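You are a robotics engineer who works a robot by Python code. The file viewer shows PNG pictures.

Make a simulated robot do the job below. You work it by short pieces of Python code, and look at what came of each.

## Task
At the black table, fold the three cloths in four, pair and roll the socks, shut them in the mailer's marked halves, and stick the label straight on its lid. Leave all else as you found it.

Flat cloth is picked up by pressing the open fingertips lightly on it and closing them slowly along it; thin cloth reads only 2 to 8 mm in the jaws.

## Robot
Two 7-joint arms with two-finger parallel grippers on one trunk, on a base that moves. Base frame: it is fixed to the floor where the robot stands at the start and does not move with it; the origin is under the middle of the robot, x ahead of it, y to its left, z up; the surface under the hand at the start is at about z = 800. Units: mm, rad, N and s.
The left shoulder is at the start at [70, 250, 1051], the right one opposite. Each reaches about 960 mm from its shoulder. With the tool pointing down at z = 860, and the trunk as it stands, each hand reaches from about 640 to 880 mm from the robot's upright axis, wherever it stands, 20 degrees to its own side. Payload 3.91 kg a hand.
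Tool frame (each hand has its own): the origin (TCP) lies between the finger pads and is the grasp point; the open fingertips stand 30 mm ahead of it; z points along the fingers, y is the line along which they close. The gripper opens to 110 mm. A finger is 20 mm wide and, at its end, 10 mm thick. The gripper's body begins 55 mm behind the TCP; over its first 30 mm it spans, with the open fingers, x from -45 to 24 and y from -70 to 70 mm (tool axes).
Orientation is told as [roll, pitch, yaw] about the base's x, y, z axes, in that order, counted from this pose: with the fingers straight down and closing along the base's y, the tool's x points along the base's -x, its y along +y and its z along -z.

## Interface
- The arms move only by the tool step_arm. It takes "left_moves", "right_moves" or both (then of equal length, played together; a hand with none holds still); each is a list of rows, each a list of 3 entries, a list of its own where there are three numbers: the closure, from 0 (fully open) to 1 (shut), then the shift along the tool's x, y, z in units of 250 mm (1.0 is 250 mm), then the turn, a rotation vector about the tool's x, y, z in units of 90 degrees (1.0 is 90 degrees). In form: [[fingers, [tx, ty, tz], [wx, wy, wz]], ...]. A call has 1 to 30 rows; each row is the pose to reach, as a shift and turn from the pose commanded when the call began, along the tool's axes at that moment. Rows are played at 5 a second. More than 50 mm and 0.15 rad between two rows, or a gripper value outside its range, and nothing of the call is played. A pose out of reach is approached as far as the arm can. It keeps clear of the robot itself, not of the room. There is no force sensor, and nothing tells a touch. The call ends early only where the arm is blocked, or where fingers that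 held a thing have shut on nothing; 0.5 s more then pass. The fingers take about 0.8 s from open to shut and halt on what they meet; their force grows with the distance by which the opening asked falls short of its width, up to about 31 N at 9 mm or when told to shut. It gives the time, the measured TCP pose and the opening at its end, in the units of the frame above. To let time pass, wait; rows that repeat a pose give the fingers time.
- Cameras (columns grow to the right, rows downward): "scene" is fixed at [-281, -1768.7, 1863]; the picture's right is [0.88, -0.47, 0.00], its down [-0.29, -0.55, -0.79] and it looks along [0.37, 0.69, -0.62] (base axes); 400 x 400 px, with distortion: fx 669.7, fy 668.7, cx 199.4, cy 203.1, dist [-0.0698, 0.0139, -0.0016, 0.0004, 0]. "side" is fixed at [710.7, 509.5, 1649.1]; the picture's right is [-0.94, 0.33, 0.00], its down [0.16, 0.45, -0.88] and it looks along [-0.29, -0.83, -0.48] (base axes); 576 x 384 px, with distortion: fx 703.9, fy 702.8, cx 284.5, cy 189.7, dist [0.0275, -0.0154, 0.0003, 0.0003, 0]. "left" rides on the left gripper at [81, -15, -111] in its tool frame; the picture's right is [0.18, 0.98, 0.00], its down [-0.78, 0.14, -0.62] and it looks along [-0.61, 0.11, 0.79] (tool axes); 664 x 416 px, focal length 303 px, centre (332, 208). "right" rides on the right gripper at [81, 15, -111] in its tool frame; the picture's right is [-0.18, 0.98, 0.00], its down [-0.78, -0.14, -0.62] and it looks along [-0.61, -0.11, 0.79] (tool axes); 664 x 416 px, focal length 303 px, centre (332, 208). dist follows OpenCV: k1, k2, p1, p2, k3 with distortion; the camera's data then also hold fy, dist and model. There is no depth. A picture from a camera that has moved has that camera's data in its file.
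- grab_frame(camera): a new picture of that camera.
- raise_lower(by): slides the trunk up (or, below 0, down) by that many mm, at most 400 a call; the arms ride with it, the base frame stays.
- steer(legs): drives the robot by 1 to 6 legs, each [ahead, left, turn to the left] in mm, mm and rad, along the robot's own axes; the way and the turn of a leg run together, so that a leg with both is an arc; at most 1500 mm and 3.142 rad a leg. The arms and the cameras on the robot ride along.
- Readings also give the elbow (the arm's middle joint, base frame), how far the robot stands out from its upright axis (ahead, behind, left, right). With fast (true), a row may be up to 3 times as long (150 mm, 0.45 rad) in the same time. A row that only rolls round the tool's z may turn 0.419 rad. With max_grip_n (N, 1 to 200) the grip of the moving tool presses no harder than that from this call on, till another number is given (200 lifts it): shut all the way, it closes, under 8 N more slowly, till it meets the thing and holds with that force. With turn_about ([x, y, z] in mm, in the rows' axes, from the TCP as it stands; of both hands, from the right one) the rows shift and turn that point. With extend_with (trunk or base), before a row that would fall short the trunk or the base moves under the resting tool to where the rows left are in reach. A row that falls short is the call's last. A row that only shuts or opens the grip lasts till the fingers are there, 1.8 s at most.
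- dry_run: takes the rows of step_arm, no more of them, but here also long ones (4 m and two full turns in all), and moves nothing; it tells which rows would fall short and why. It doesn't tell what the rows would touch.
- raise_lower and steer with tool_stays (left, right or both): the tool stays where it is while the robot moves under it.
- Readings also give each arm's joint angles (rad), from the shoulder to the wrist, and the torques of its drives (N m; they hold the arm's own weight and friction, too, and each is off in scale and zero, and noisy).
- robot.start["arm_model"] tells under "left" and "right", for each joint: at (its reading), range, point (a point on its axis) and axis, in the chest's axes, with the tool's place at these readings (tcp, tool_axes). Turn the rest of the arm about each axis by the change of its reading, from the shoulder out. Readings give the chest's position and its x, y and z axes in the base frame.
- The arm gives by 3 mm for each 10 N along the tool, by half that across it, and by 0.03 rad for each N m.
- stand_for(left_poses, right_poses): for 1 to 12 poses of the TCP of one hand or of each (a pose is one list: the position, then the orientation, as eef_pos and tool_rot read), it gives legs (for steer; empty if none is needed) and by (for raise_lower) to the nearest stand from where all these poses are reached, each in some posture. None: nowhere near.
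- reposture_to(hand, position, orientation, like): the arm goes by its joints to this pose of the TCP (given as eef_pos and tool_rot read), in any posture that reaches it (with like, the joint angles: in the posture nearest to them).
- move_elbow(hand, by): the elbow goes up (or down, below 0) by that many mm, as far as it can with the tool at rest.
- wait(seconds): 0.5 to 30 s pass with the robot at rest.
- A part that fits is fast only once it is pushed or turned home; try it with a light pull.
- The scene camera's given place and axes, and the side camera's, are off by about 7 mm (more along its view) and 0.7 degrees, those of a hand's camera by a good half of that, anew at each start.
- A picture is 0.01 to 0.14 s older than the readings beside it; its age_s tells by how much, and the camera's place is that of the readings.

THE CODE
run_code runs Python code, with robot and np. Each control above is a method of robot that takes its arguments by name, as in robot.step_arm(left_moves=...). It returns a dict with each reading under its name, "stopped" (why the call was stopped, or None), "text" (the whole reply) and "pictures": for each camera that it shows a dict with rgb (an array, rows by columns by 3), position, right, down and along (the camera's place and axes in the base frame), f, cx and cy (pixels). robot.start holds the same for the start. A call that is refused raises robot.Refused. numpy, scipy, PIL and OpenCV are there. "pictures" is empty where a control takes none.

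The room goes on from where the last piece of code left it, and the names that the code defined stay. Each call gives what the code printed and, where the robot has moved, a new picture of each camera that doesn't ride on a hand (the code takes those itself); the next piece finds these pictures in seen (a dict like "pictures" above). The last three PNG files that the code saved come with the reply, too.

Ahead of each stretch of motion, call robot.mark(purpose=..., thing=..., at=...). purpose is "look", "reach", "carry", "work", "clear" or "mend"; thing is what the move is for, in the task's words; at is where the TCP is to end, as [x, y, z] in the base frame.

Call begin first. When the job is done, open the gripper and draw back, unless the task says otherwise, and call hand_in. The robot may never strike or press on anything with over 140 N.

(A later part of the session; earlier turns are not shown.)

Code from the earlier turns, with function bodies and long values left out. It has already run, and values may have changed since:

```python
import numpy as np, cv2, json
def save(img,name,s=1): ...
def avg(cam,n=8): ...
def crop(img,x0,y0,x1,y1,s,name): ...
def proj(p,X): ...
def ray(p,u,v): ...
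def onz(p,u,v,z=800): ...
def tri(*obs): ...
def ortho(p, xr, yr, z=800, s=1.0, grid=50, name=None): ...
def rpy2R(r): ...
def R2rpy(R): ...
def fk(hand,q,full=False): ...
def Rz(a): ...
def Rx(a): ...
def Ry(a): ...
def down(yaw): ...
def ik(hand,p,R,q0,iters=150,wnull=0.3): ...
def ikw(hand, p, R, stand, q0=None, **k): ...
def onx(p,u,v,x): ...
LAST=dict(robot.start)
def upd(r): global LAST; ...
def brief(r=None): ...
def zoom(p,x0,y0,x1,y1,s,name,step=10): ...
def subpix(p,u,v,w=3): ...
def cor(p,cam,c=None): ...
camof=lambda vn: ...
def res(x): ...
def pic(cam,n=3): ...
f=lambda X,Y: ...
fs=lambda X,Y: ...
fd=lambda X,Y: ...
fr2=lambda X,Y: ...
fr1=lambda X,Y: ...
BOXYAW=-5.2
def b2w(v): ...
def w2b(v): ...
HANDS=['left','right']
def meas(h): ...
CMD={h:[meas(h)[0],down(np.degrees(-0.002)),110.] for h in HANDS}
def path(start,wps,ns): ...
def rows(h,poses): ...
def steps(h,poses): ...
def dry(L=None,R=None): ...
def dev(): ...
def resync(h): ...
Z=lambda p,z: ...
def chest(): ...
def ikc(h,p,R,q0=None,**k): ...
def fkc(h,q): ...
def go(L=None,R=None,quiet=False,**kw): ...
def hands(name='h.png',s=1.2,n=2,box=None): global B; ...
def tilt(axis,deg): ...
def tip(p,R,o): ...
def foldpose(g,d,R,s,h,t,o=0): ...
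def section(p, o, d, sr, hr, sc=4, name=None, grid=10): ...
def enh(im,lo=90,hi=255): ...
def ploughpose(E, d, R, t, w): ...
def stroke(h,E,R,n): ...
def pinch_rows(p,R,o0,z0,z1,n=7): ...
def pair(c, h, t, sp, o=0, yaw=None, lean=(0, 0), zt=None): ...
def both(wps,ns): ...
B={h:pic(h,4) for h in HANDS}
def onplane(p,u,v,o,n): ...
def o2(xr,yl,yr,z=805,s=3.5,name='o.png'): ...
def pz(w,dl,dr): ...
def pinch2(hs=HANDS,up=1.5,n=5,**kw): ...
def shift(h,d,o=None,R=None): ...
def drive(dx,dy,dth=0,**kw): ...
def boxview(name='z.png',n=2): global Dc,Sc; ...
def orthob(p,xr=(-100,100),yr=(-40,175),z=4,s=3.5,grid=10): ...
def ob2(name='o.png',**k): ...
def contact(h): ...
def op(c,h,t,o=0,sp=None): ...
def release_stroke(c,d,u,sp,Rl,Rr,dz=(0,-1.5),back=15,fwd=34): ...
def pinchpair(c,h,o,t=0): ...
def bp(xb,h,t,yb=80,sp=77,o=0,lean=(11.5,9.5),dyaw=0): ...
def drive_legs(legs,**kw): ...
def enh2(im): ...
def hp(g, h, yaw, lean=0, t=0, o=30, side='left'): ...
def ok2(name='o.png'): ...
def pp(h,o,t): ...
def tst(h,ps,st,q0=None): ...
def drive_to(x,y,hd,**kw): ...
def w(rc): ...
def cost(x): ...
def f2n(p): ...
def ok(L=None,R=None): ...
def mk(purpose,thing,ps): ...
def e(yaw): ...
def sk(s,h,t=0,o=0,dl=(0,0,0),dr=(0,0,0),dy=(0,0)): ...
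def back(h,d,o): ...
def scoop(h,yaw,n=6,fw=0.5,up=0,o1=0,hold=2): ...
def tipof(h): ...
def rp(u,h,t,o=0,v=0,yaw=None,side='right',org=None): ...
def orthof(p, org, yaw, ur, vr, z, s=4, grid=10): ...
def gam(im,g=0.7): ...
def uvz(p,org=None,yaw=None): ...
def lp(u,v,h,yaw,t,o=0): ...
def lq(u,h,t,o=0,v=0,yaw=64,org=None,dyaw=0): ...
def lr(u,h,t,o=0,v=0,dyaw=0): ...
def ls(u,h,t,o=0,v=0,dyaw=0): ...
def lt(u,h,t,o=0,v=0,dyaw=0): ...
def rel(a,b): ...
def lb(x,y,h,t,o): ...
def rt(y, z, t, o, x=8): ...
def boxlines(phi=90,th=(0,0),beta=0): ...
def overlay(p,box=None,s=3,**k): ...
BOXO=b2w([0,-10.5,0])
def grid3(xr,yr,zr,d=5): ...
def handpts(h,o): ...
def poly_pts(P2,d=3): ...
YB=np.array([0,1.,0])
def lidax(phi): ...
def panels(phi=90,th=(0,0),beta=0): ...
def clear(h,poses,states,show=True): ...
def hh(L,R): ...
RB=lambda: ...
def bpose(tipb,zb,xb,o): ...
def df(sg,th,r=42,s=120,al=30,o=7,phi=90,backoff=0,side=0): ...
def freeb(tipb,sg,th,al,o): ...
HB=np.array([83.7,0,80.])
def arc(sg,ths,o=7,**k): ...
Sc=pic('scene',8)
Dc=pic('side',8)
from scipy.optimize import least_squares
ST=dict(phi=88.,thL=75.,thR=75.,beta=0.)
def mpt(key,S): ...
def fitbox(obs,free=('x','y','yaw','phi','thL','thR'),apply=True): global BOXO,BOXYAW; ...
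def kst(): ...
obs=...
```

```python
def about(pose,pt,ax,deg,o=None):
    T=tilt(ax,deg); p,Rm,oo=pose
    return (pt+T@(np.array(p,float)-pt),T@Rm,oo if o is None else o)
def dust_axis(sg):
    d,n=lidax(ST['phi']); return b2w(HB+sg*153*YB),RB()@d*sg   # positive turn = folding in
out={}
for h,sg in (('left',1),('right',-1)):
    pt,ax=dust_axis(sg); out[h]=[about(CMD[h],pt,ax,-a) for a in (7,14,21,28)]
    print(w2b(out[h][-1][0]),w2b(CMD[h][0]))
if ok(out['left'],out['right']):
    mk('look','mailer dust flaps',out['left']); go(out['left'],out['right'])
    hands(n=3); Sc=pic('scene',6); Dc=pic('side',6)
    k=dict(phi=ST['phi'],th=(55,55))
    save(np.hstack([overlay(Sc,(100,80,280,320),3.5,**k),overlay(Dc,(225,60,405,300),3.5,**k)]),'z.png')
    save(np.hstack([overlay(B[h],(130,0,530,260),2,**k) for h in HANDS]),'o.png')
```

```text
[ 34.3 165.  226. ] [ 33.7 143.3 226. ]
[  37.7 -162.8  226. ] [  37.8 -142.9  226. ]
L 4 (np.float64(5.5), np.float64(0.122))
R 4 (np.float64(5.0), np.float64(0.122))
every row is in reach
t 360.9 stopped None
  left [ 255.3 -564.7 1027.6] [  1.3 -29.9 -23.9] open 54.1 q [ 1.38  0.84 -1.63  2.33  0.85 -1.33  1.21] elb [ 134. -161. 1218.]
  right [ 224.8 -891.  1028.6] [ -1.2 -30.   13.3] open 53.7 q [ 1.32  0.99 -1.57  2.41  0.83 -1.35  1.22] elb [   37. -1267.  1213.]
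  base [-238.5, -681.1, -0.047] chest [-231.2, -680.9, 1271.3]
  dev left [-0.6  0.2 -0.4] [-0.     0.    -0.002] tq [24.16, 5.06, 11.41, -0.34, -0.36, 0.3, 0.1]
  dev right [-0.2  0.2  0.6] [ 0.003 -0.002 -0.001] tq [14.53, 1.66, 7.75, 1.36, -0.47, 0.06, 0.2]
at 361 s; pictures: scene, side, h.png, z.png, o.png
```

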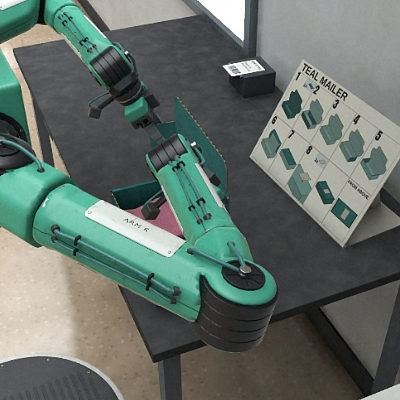

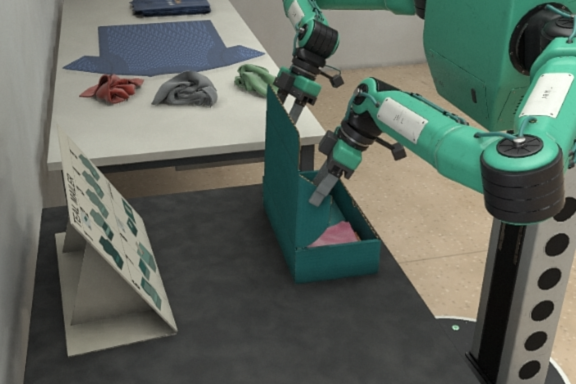

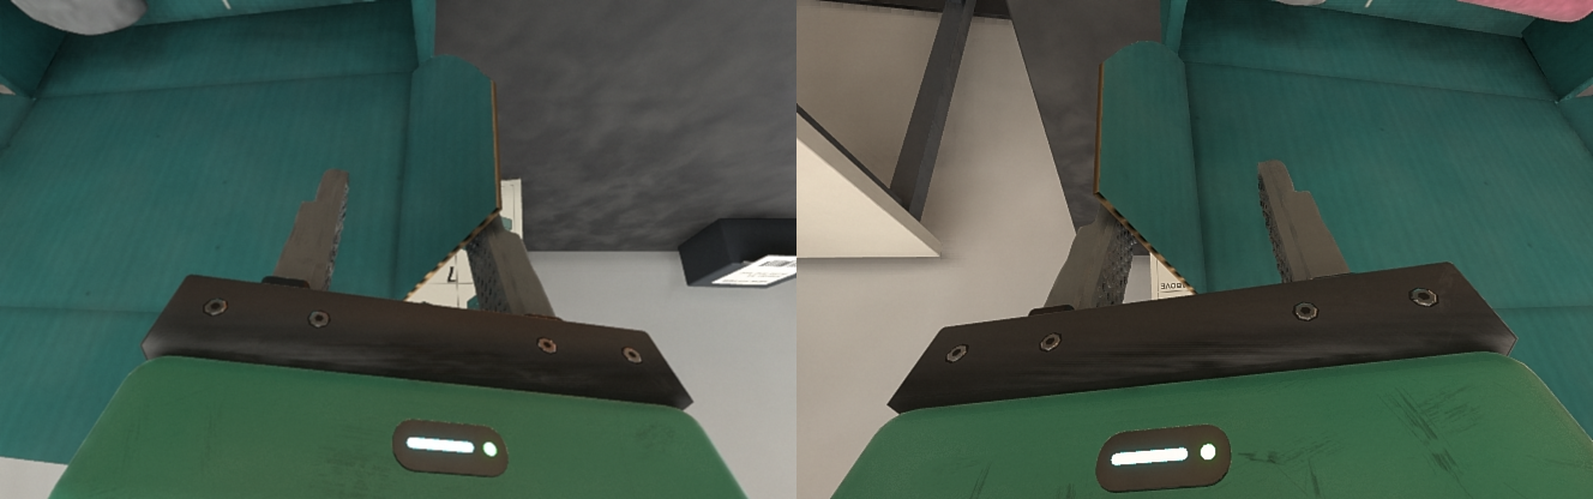

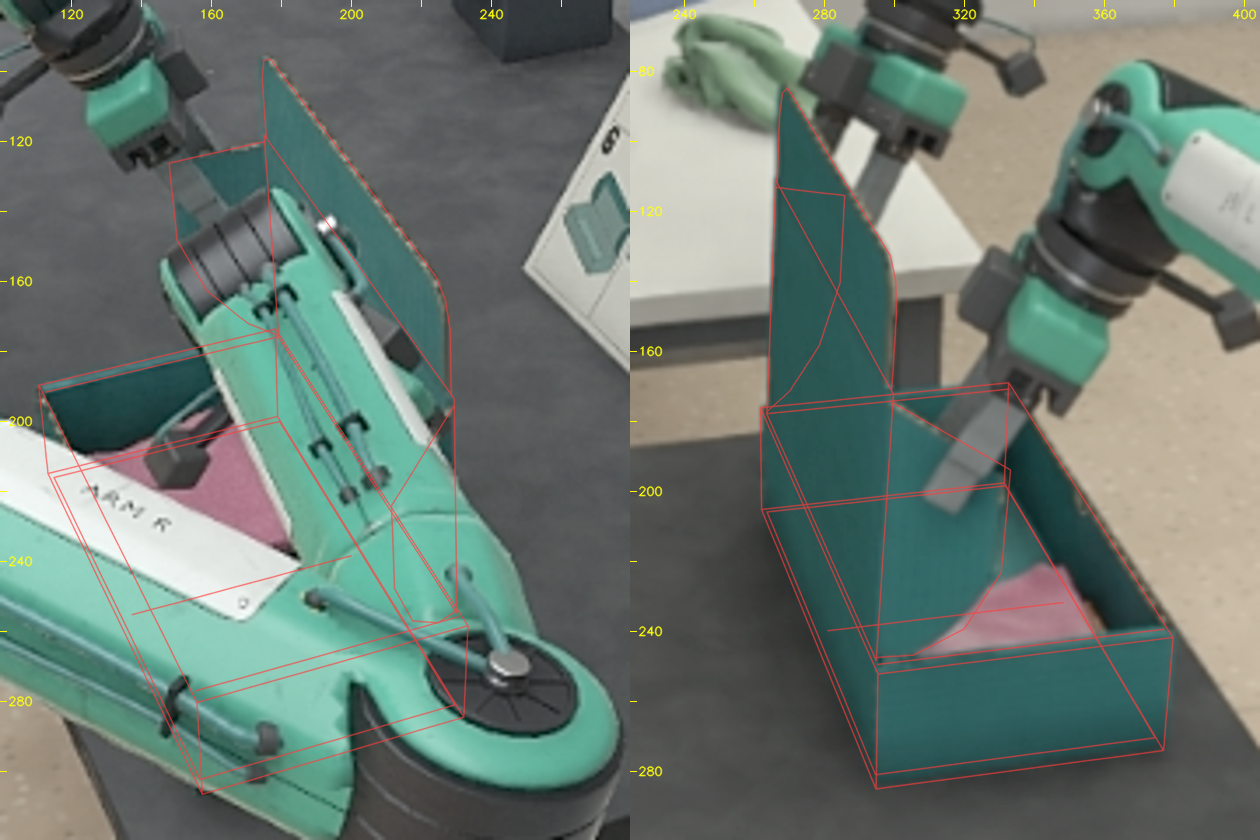

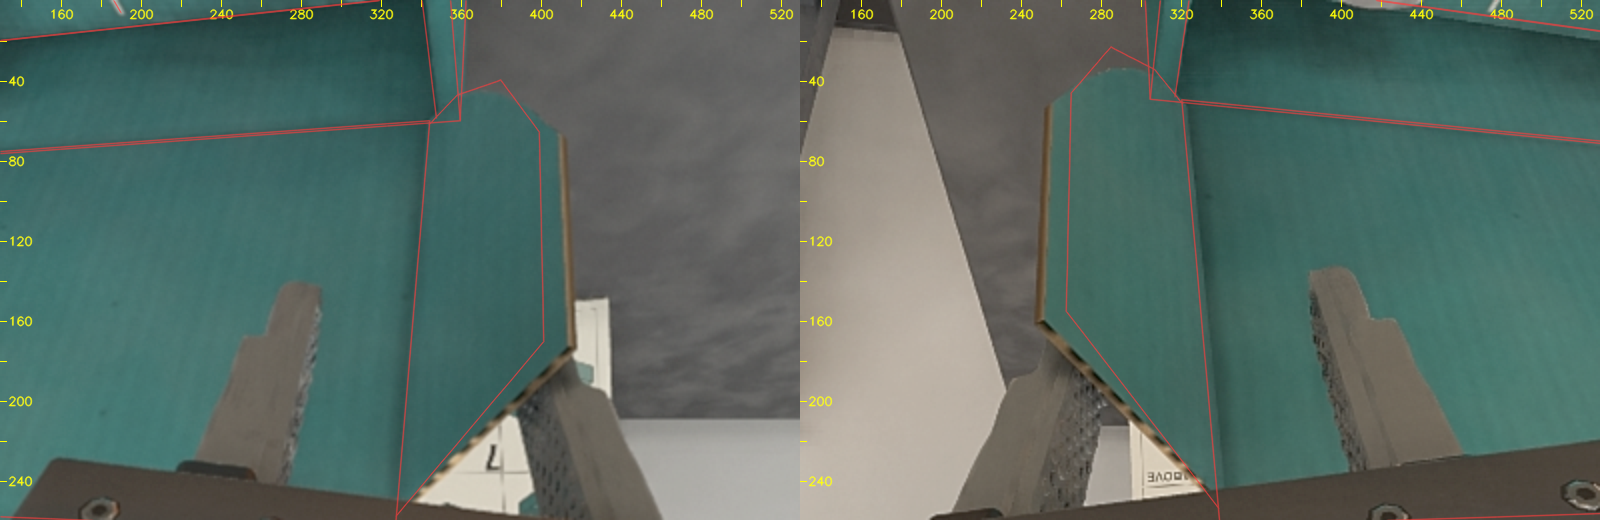

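```python
def tf(beta,r=36,y=30,o=7,phi=None,backoff=0,side=0,cam=1):
    phi=ST['phi'] if phi is None else phi
    d,n=lidax(phi); b=np.radians(beta); f=d*np.cos(b)+n*np.sin(b); g=-d*np.sin(b)+n*np.cos(b)
    return bpose(HB+168*d+f*(r+backoff)+y*YB+g*side,-f,cam*YB,o)
W={}
for h,sg in (('left',1),('right',-1)):
    pt,ax=dust_axis(sg); a=about(CMD[h],pt,ax,-12,o=64); b=about(CMD[h],pt,ax,-30,o=64)
    W[h]=[(a[0]-6*a[1][:,2],a[1],64),(b[0]-62*b[1][:,2],b[1],60)]
L=path(CMD['left'],W['left']+[freeb((60,150,335),1,18,12,44),tf(0,o=32,backoff=58,y=40)],[2,3,4,4])
R=path(CMD['right'],W['right']+[freeb((55,-262,240),-1,8,48,50)],[2,3,8])
k=dict(phi=ST['phi'],th=(38,38)); clear('left',L,k); clear('right',R,k)
if ok(L,R):
    mk('reach','mailer tuck flap',L); go(L,R)
    hands(n=3); Sc=pic('scene',6); Dc=pic('side',6)
    save(np.hstack([overlay(Sc,(100,70,280,320),3.5,**k),overlay(Dc,(225,50,405,300),3.5,**k)]),'z.png')
    save(np.hstack([overlay(B[h],(130,0,530,260),2,**k) for h in HANDS]),'o.png')
```

```text
left {('fing', 'lid'): (32.8, 0), ('fing', 'dustL'): (1.1, 0), ('fing', 'tuck'): (22.7, 9), ('body', 'lid'): (59.6, 0), ('body', 'dustL'): (57.8, 0), ('body', 'tuck'): (32.9, 0)}
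right {('fing', 'lid'): (31.3, 0), ('fing', 'dustR'): (1.2, 0), ('fing', 'tuck'): (44.9, 0), ('body', 'lid'): (57.8, 0), ('body', 'dustR'): (55.7, 0), ('body', 'tuck'): (29.5, 0)}
L 13 (np.float64(35.7), np.float64(0.131))
R 13 (np.float64(25.9), np.float64(0.105))
every row is in reach
t 364.1 stopped None
  left [ 279.3 -692.6 1173.7] [  2.2   0.1 -96.1] open 31.6 q [ 1.79  0.37 -1.58  1.83  1.75 -1.58 -0.18] elb [ 222. -323. 1354.]
  right [  225.7 -1012.   1062.9] [ -0.2 -48.3  76.2] open 50.0 q [ 1.31  1.45 -1.52  2.06  2.18 -0.86 -1.09] elb [ -129. -1331.  1255.]
  base [-238.5, -681.1, -0.047] chest [-231.3, -681.7, 1270.8]
  dev left [-0.4  0.5 -0. ] [ 0.002  0.004 -0.001] tq [31.67, 2.21, 13.23, -3.51, -0.11, 0.31, 0.17]
  dev right [-0.7  1.3  0.8] [ 0.005 -0.003  0.002] tq [10.95, 3.99, 8.85, -0.12, 0.33, 0.35, 0.16]
at 364 s; pictures: scene, side, h.png, z.png, o.png
```

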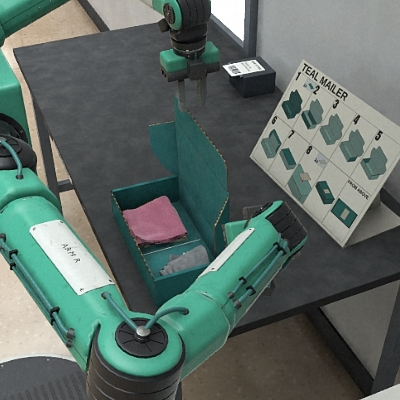

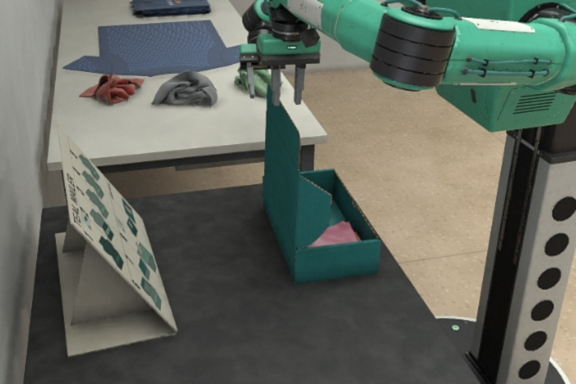

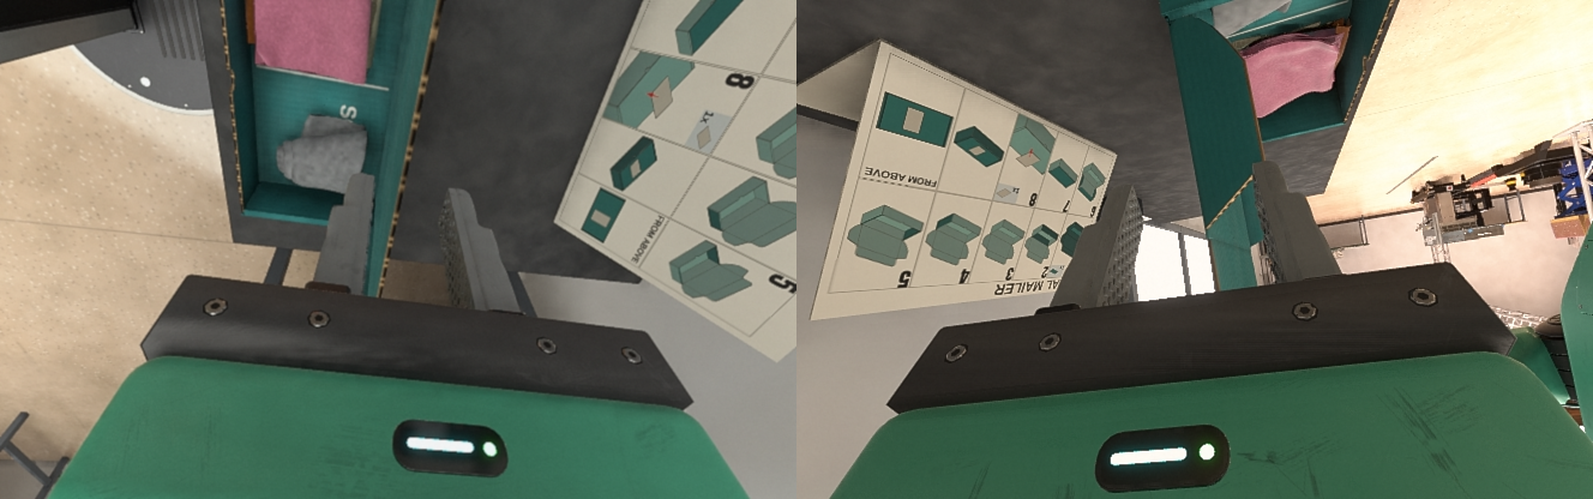

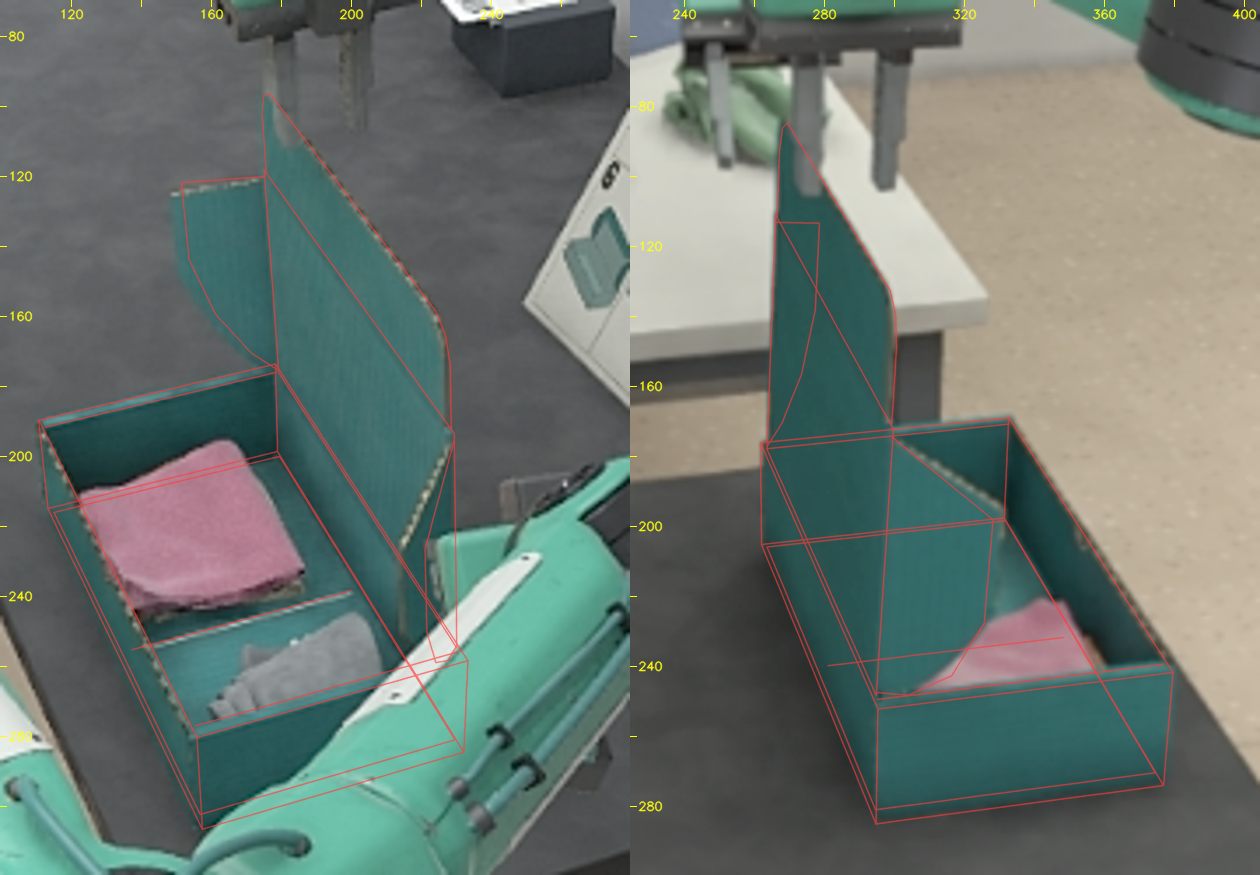

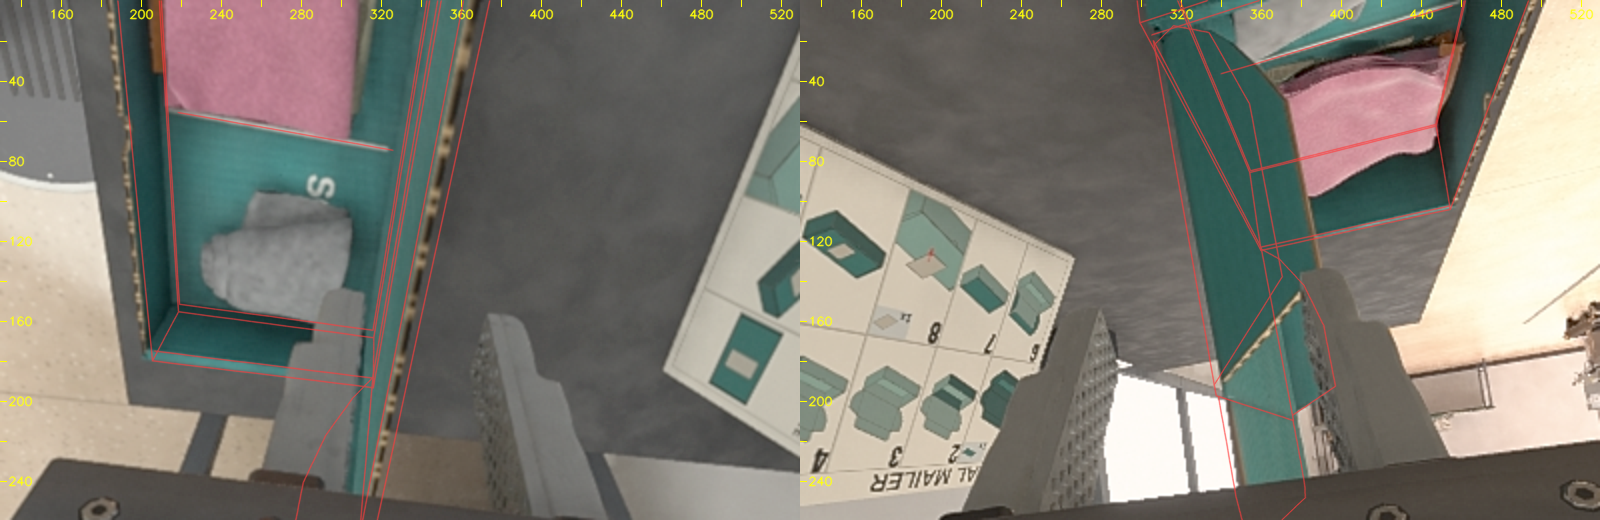

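```python
ST.update(thL=48.,thR=50.)
bs=list(np.linspace(0,104,14)[1:])
def tfo(b,**k):   # the crease lies about 2.5 mm nearer than the model in this posture
    p,Rm,o=tf(b,y=40,**k); return (p+RB()@[-2.5,0,0],Rm,o)
L=[tfo(0,o=28,backoff=38),tfo(0,o=24,backoff=17),tfo(0,o=18,backoff=3),tfo(0,o=9)]+[tfo(b,o=9) for b in bs]
clear('left',L,[dict(kst(),beta=b) for b in [0]*4+bs])
if ok(L,None):
    mk('work','mailer tuck flap',L); r=go(L,None)
    if r['stopped']: resync('left'); CMD['left'][2]=9
    hands(n=2); Sc=pic('scene',4); Dc=pic('side',4); k=dict(kst(),beta=100)
    save(np.hstack([overlay(Sc,(100,70,280,320),3.5,**k),overlay(Dc,(225,50,405,300),3.5,**k)]),'z.png')
    save(np.hstack([overlay(B[h],(130,0,530,260),2,**k) for h in HANDS]),'o.png')
```

```text
left {('fing', 'tuck'): (2.0, 3), ('fing', 'lid'): (34.0, 16), ('body', 'tuck'): (51.2, 3), ('body', 'tray'): (51.7, 16)}
L 17 (np.float64(21.0), np.float64(0.14))
every row is in reach
t 369.0 stopped None
  left [ 217.8 -687.8 1033.4] [106.3  -0.3 -96.1] open 9.4 q [ 0.97  0.36 -1.94  2.1  -1.04 -1.89  0.07] elb [ 162. -326. 1049.]
  right [  226.4 -1013.8  1062.2] [ -0.2 -48.3  76.1] open 50.0 q [ 1.31  1.45 -1.52  2.06  2.18 -0.86 -1.09] elb [ -128. -1331.  1255.]
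  base [-238.5, -681.1, -0.047] chest [-232.0, -682.7, 1271.0]
  dev left [-1.7 -1.1  2.2] [-0.005  0.002 -0.001] tq [20.49, 2.32, 8.1, 2.05, -0.31, 0.03, 0.07]
  dev right [-0.  -0.5  0.1] [ 0.005 -0.003 -0.   ] tq [10.29, 3.77, 8.87, 0.38, 0.42, 0.41, 0.11]
at 369 s; pictures: scene, side, h.png, z.png, o.png
```

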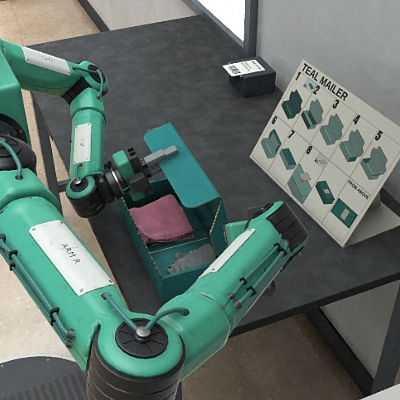

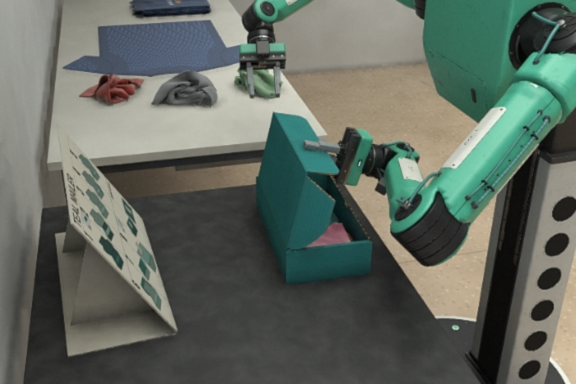

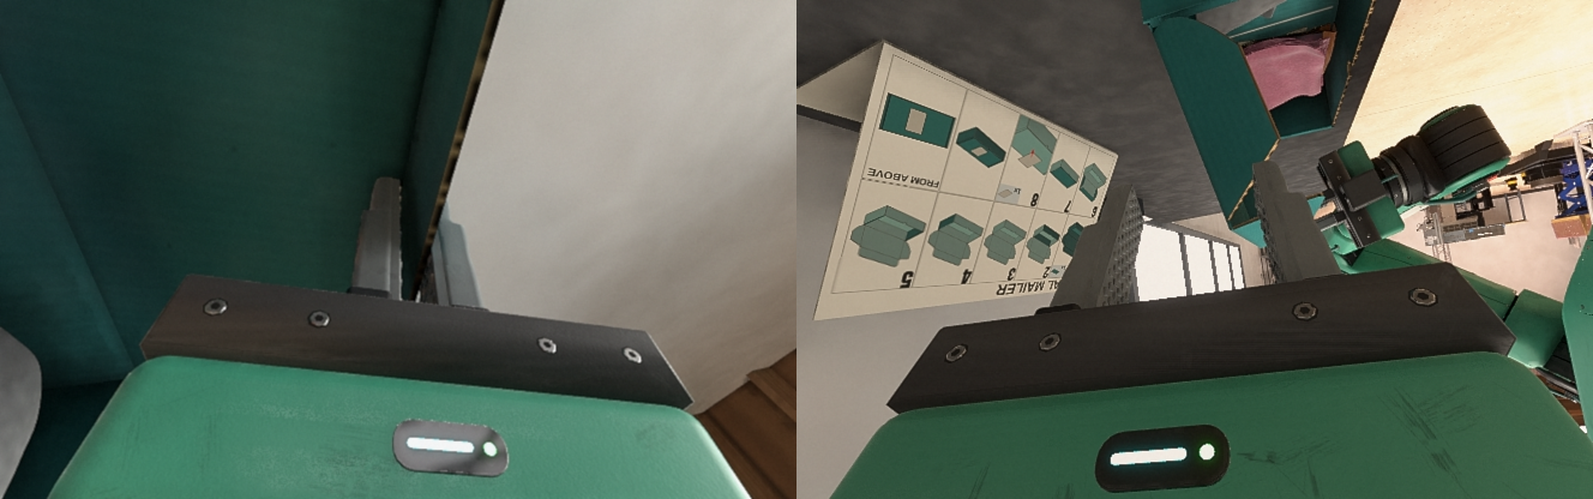

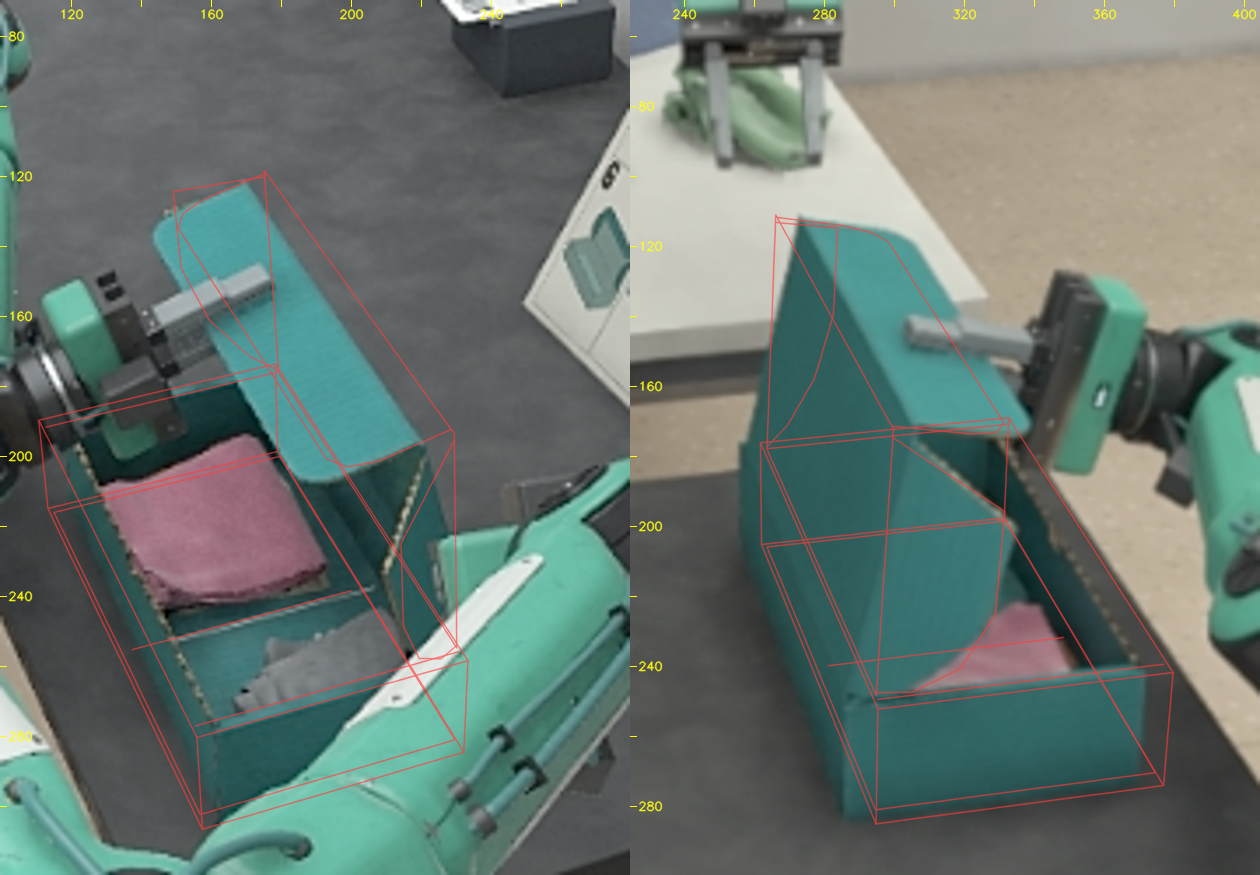

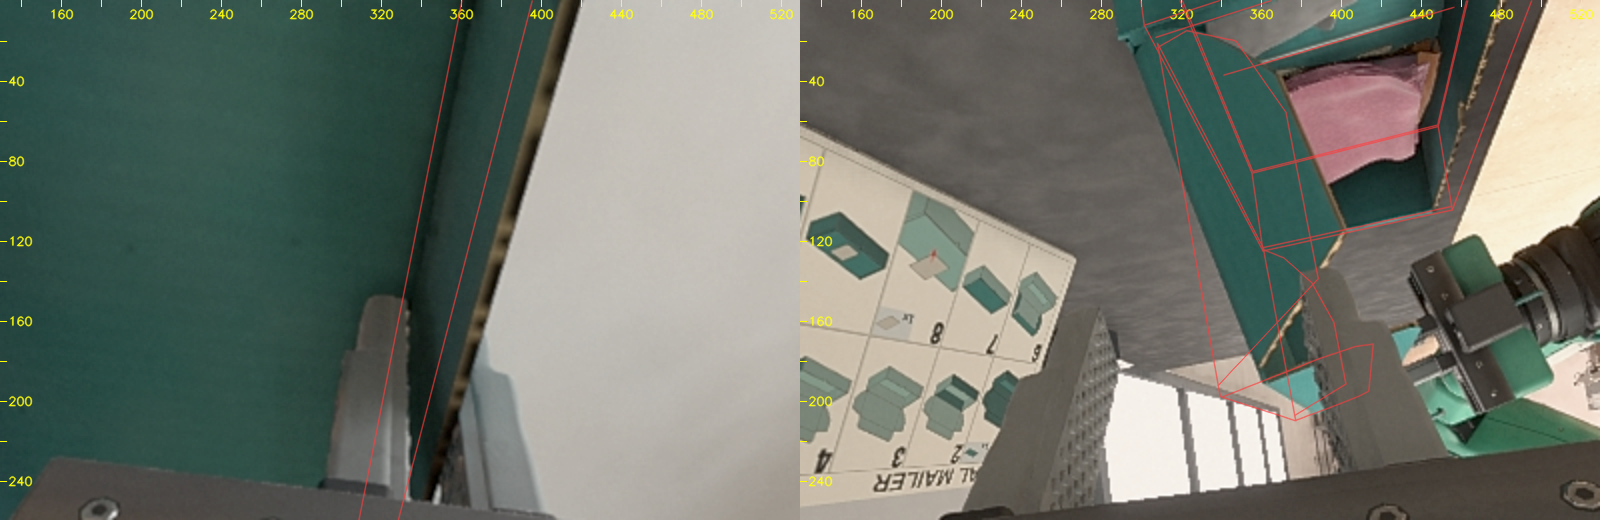

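```python
Sc=pic('scene',8); Dc=pic('side',8)
save(np.hstack([gam(zoom(Dc,245,100,385,295,5,None)),gam(zoom(Sc,105,115,245,310,5,None))]),'z.png')
```

```text
at 369 s; pictures: z.png
```

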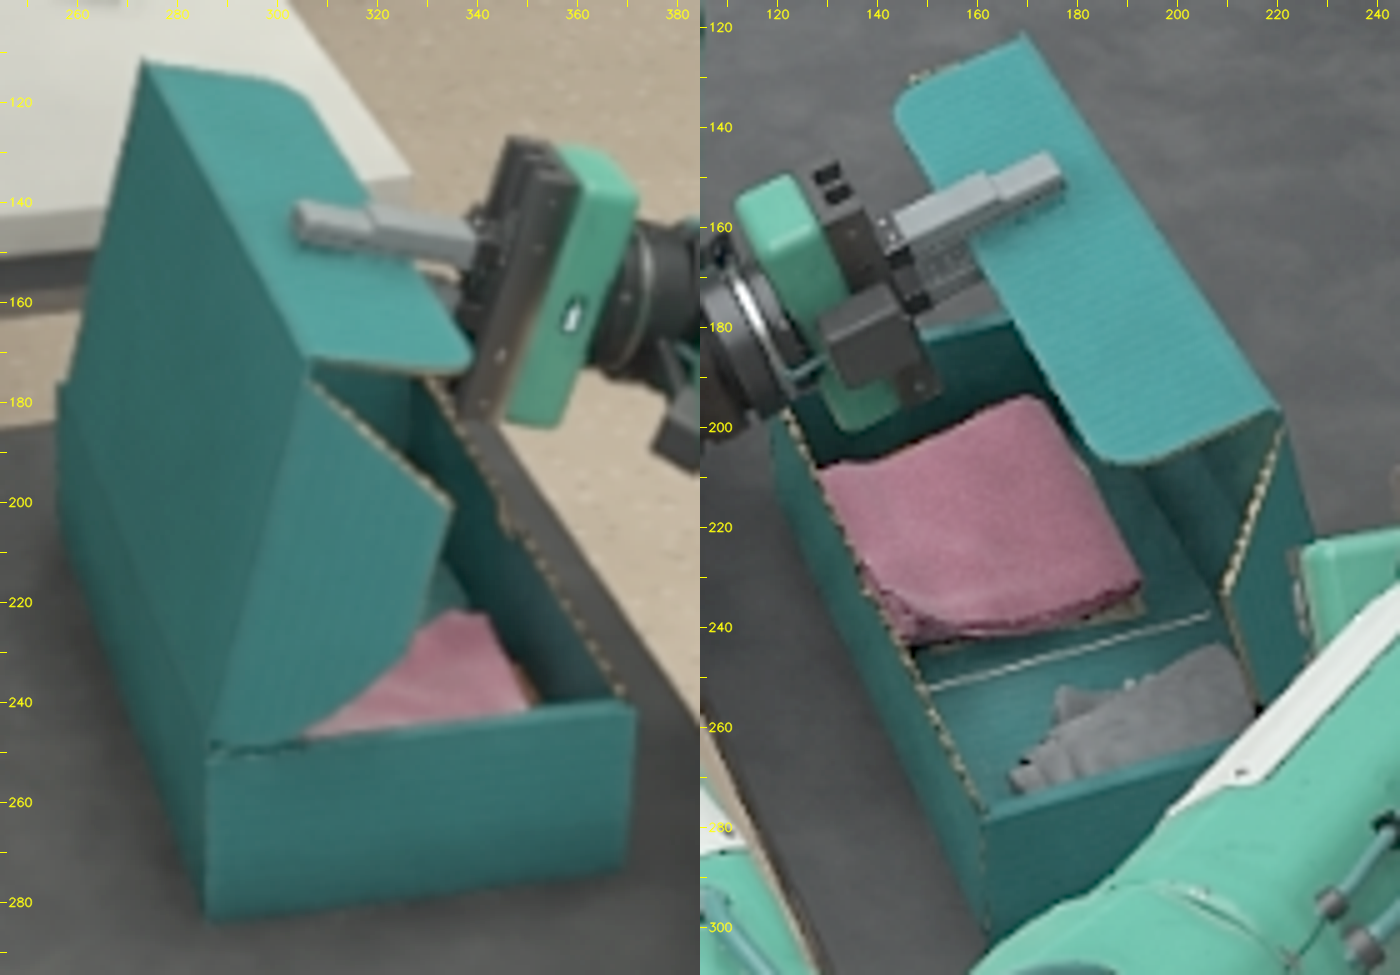

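```python
import inspect
ST['beta']=88.
obs=[(Dc,('b',87,165,0),286,284),(Dc,('b',-87,165,0),369,273),(Dc,('b',-87,165,79),372,241),(Dc,('b',87,165,79),286.5,251),(Dc,('b',87,-165,79),255.5,176),(Dc,('l',168,-149),272.5,111.5),(Dc,('l',168,149),306,171.5),(Dc,('d',1,139,68),335,201),
(Sc,('b',-87,-165,79),161.5,278),(Sc,('l',168,149),169,121),(Sc,('l',168,-149),220,196.5),(Sc,('d',-1,139,68),209.5,234)]
fitbox(obs)
save(np.hstack([overlay(Sc,(90,90,270,320),4,**kst())[:880],overlay(Dc,(230,80,410,300),4,**kst())[:880]]),'z.png')
hands()
```

```text
{'phi': 77.1, 'thL': 45.8, 'thR': 48.4, 'beta': 88.0, 'x': 218.8, 'y': -730.6, 'yaw': -6.5} shift [14.7 -3.7  0. ]
[[0.9, 1.3], [0.0, 2.4], [-1.0, 1.6], [0.5, 1.6], [1.0, -0.7], [3.9, 1.1], [1.6, -0.3], [-0.5, -0.9], [1.7, 2.9], [1.9, 4.0], [1.2, 1.4], [0.3, -2.2]]
at 369 s; pictures: z.png, h.png
```

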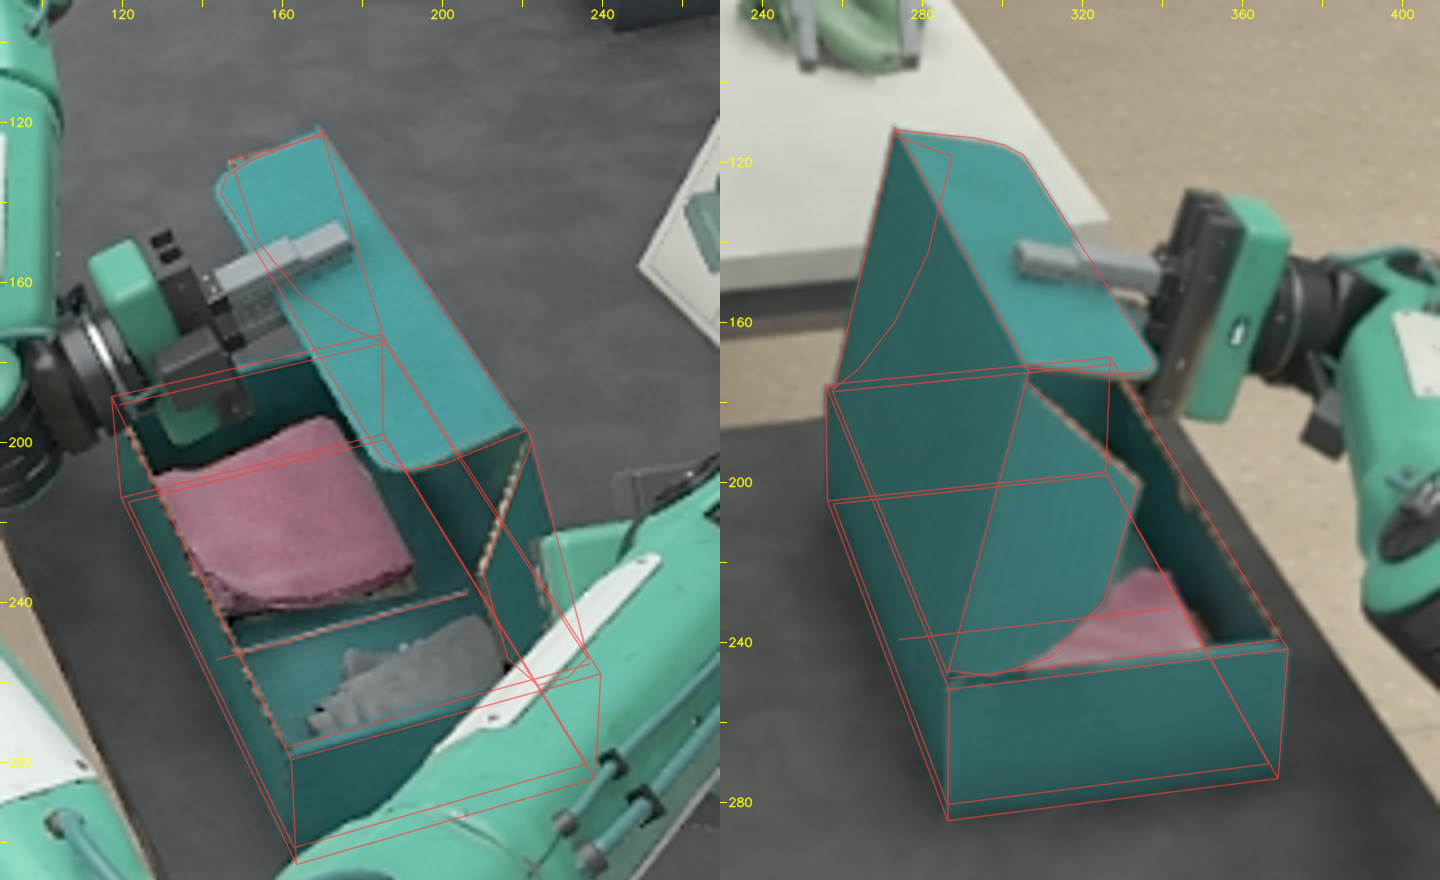

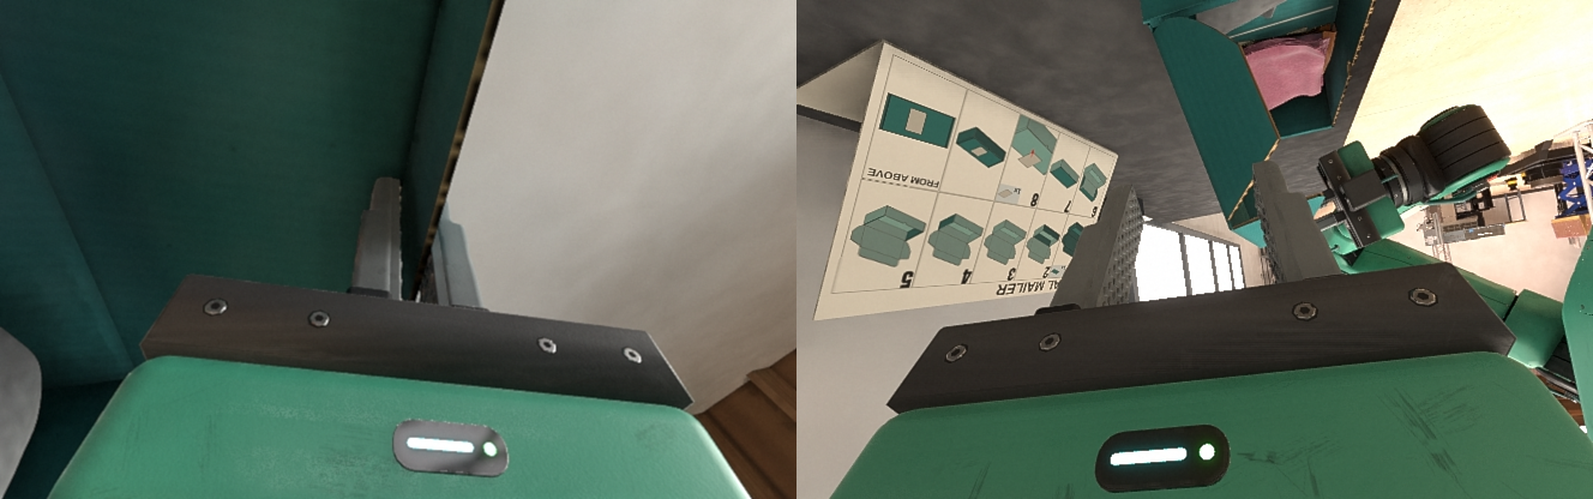

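```python
B={c:pic(c,6) for c in HANDS}
a=gam(zoom(B['right'],330,0,490,130,6,None),0.6)
save(a,'h.png')
save(overlay(B['right'],(260,0,520,220),4,**kst()),'z.png')
print(w2b(tipof('left')),w2b(meas('left')[0]),RB().T@meas('left')[1])
```

```text
[ 24.5  43.9 237.7] [ -5.8  42.4 231.4] [[-0.00780078 -0.28138177  0.9595642 ]
 [ 0.99995707  0.00260306  0.00889247]
 [-0.00499998  0.95959237  0.28134939]]
at 369 s; pictures: h.png, z.png
```

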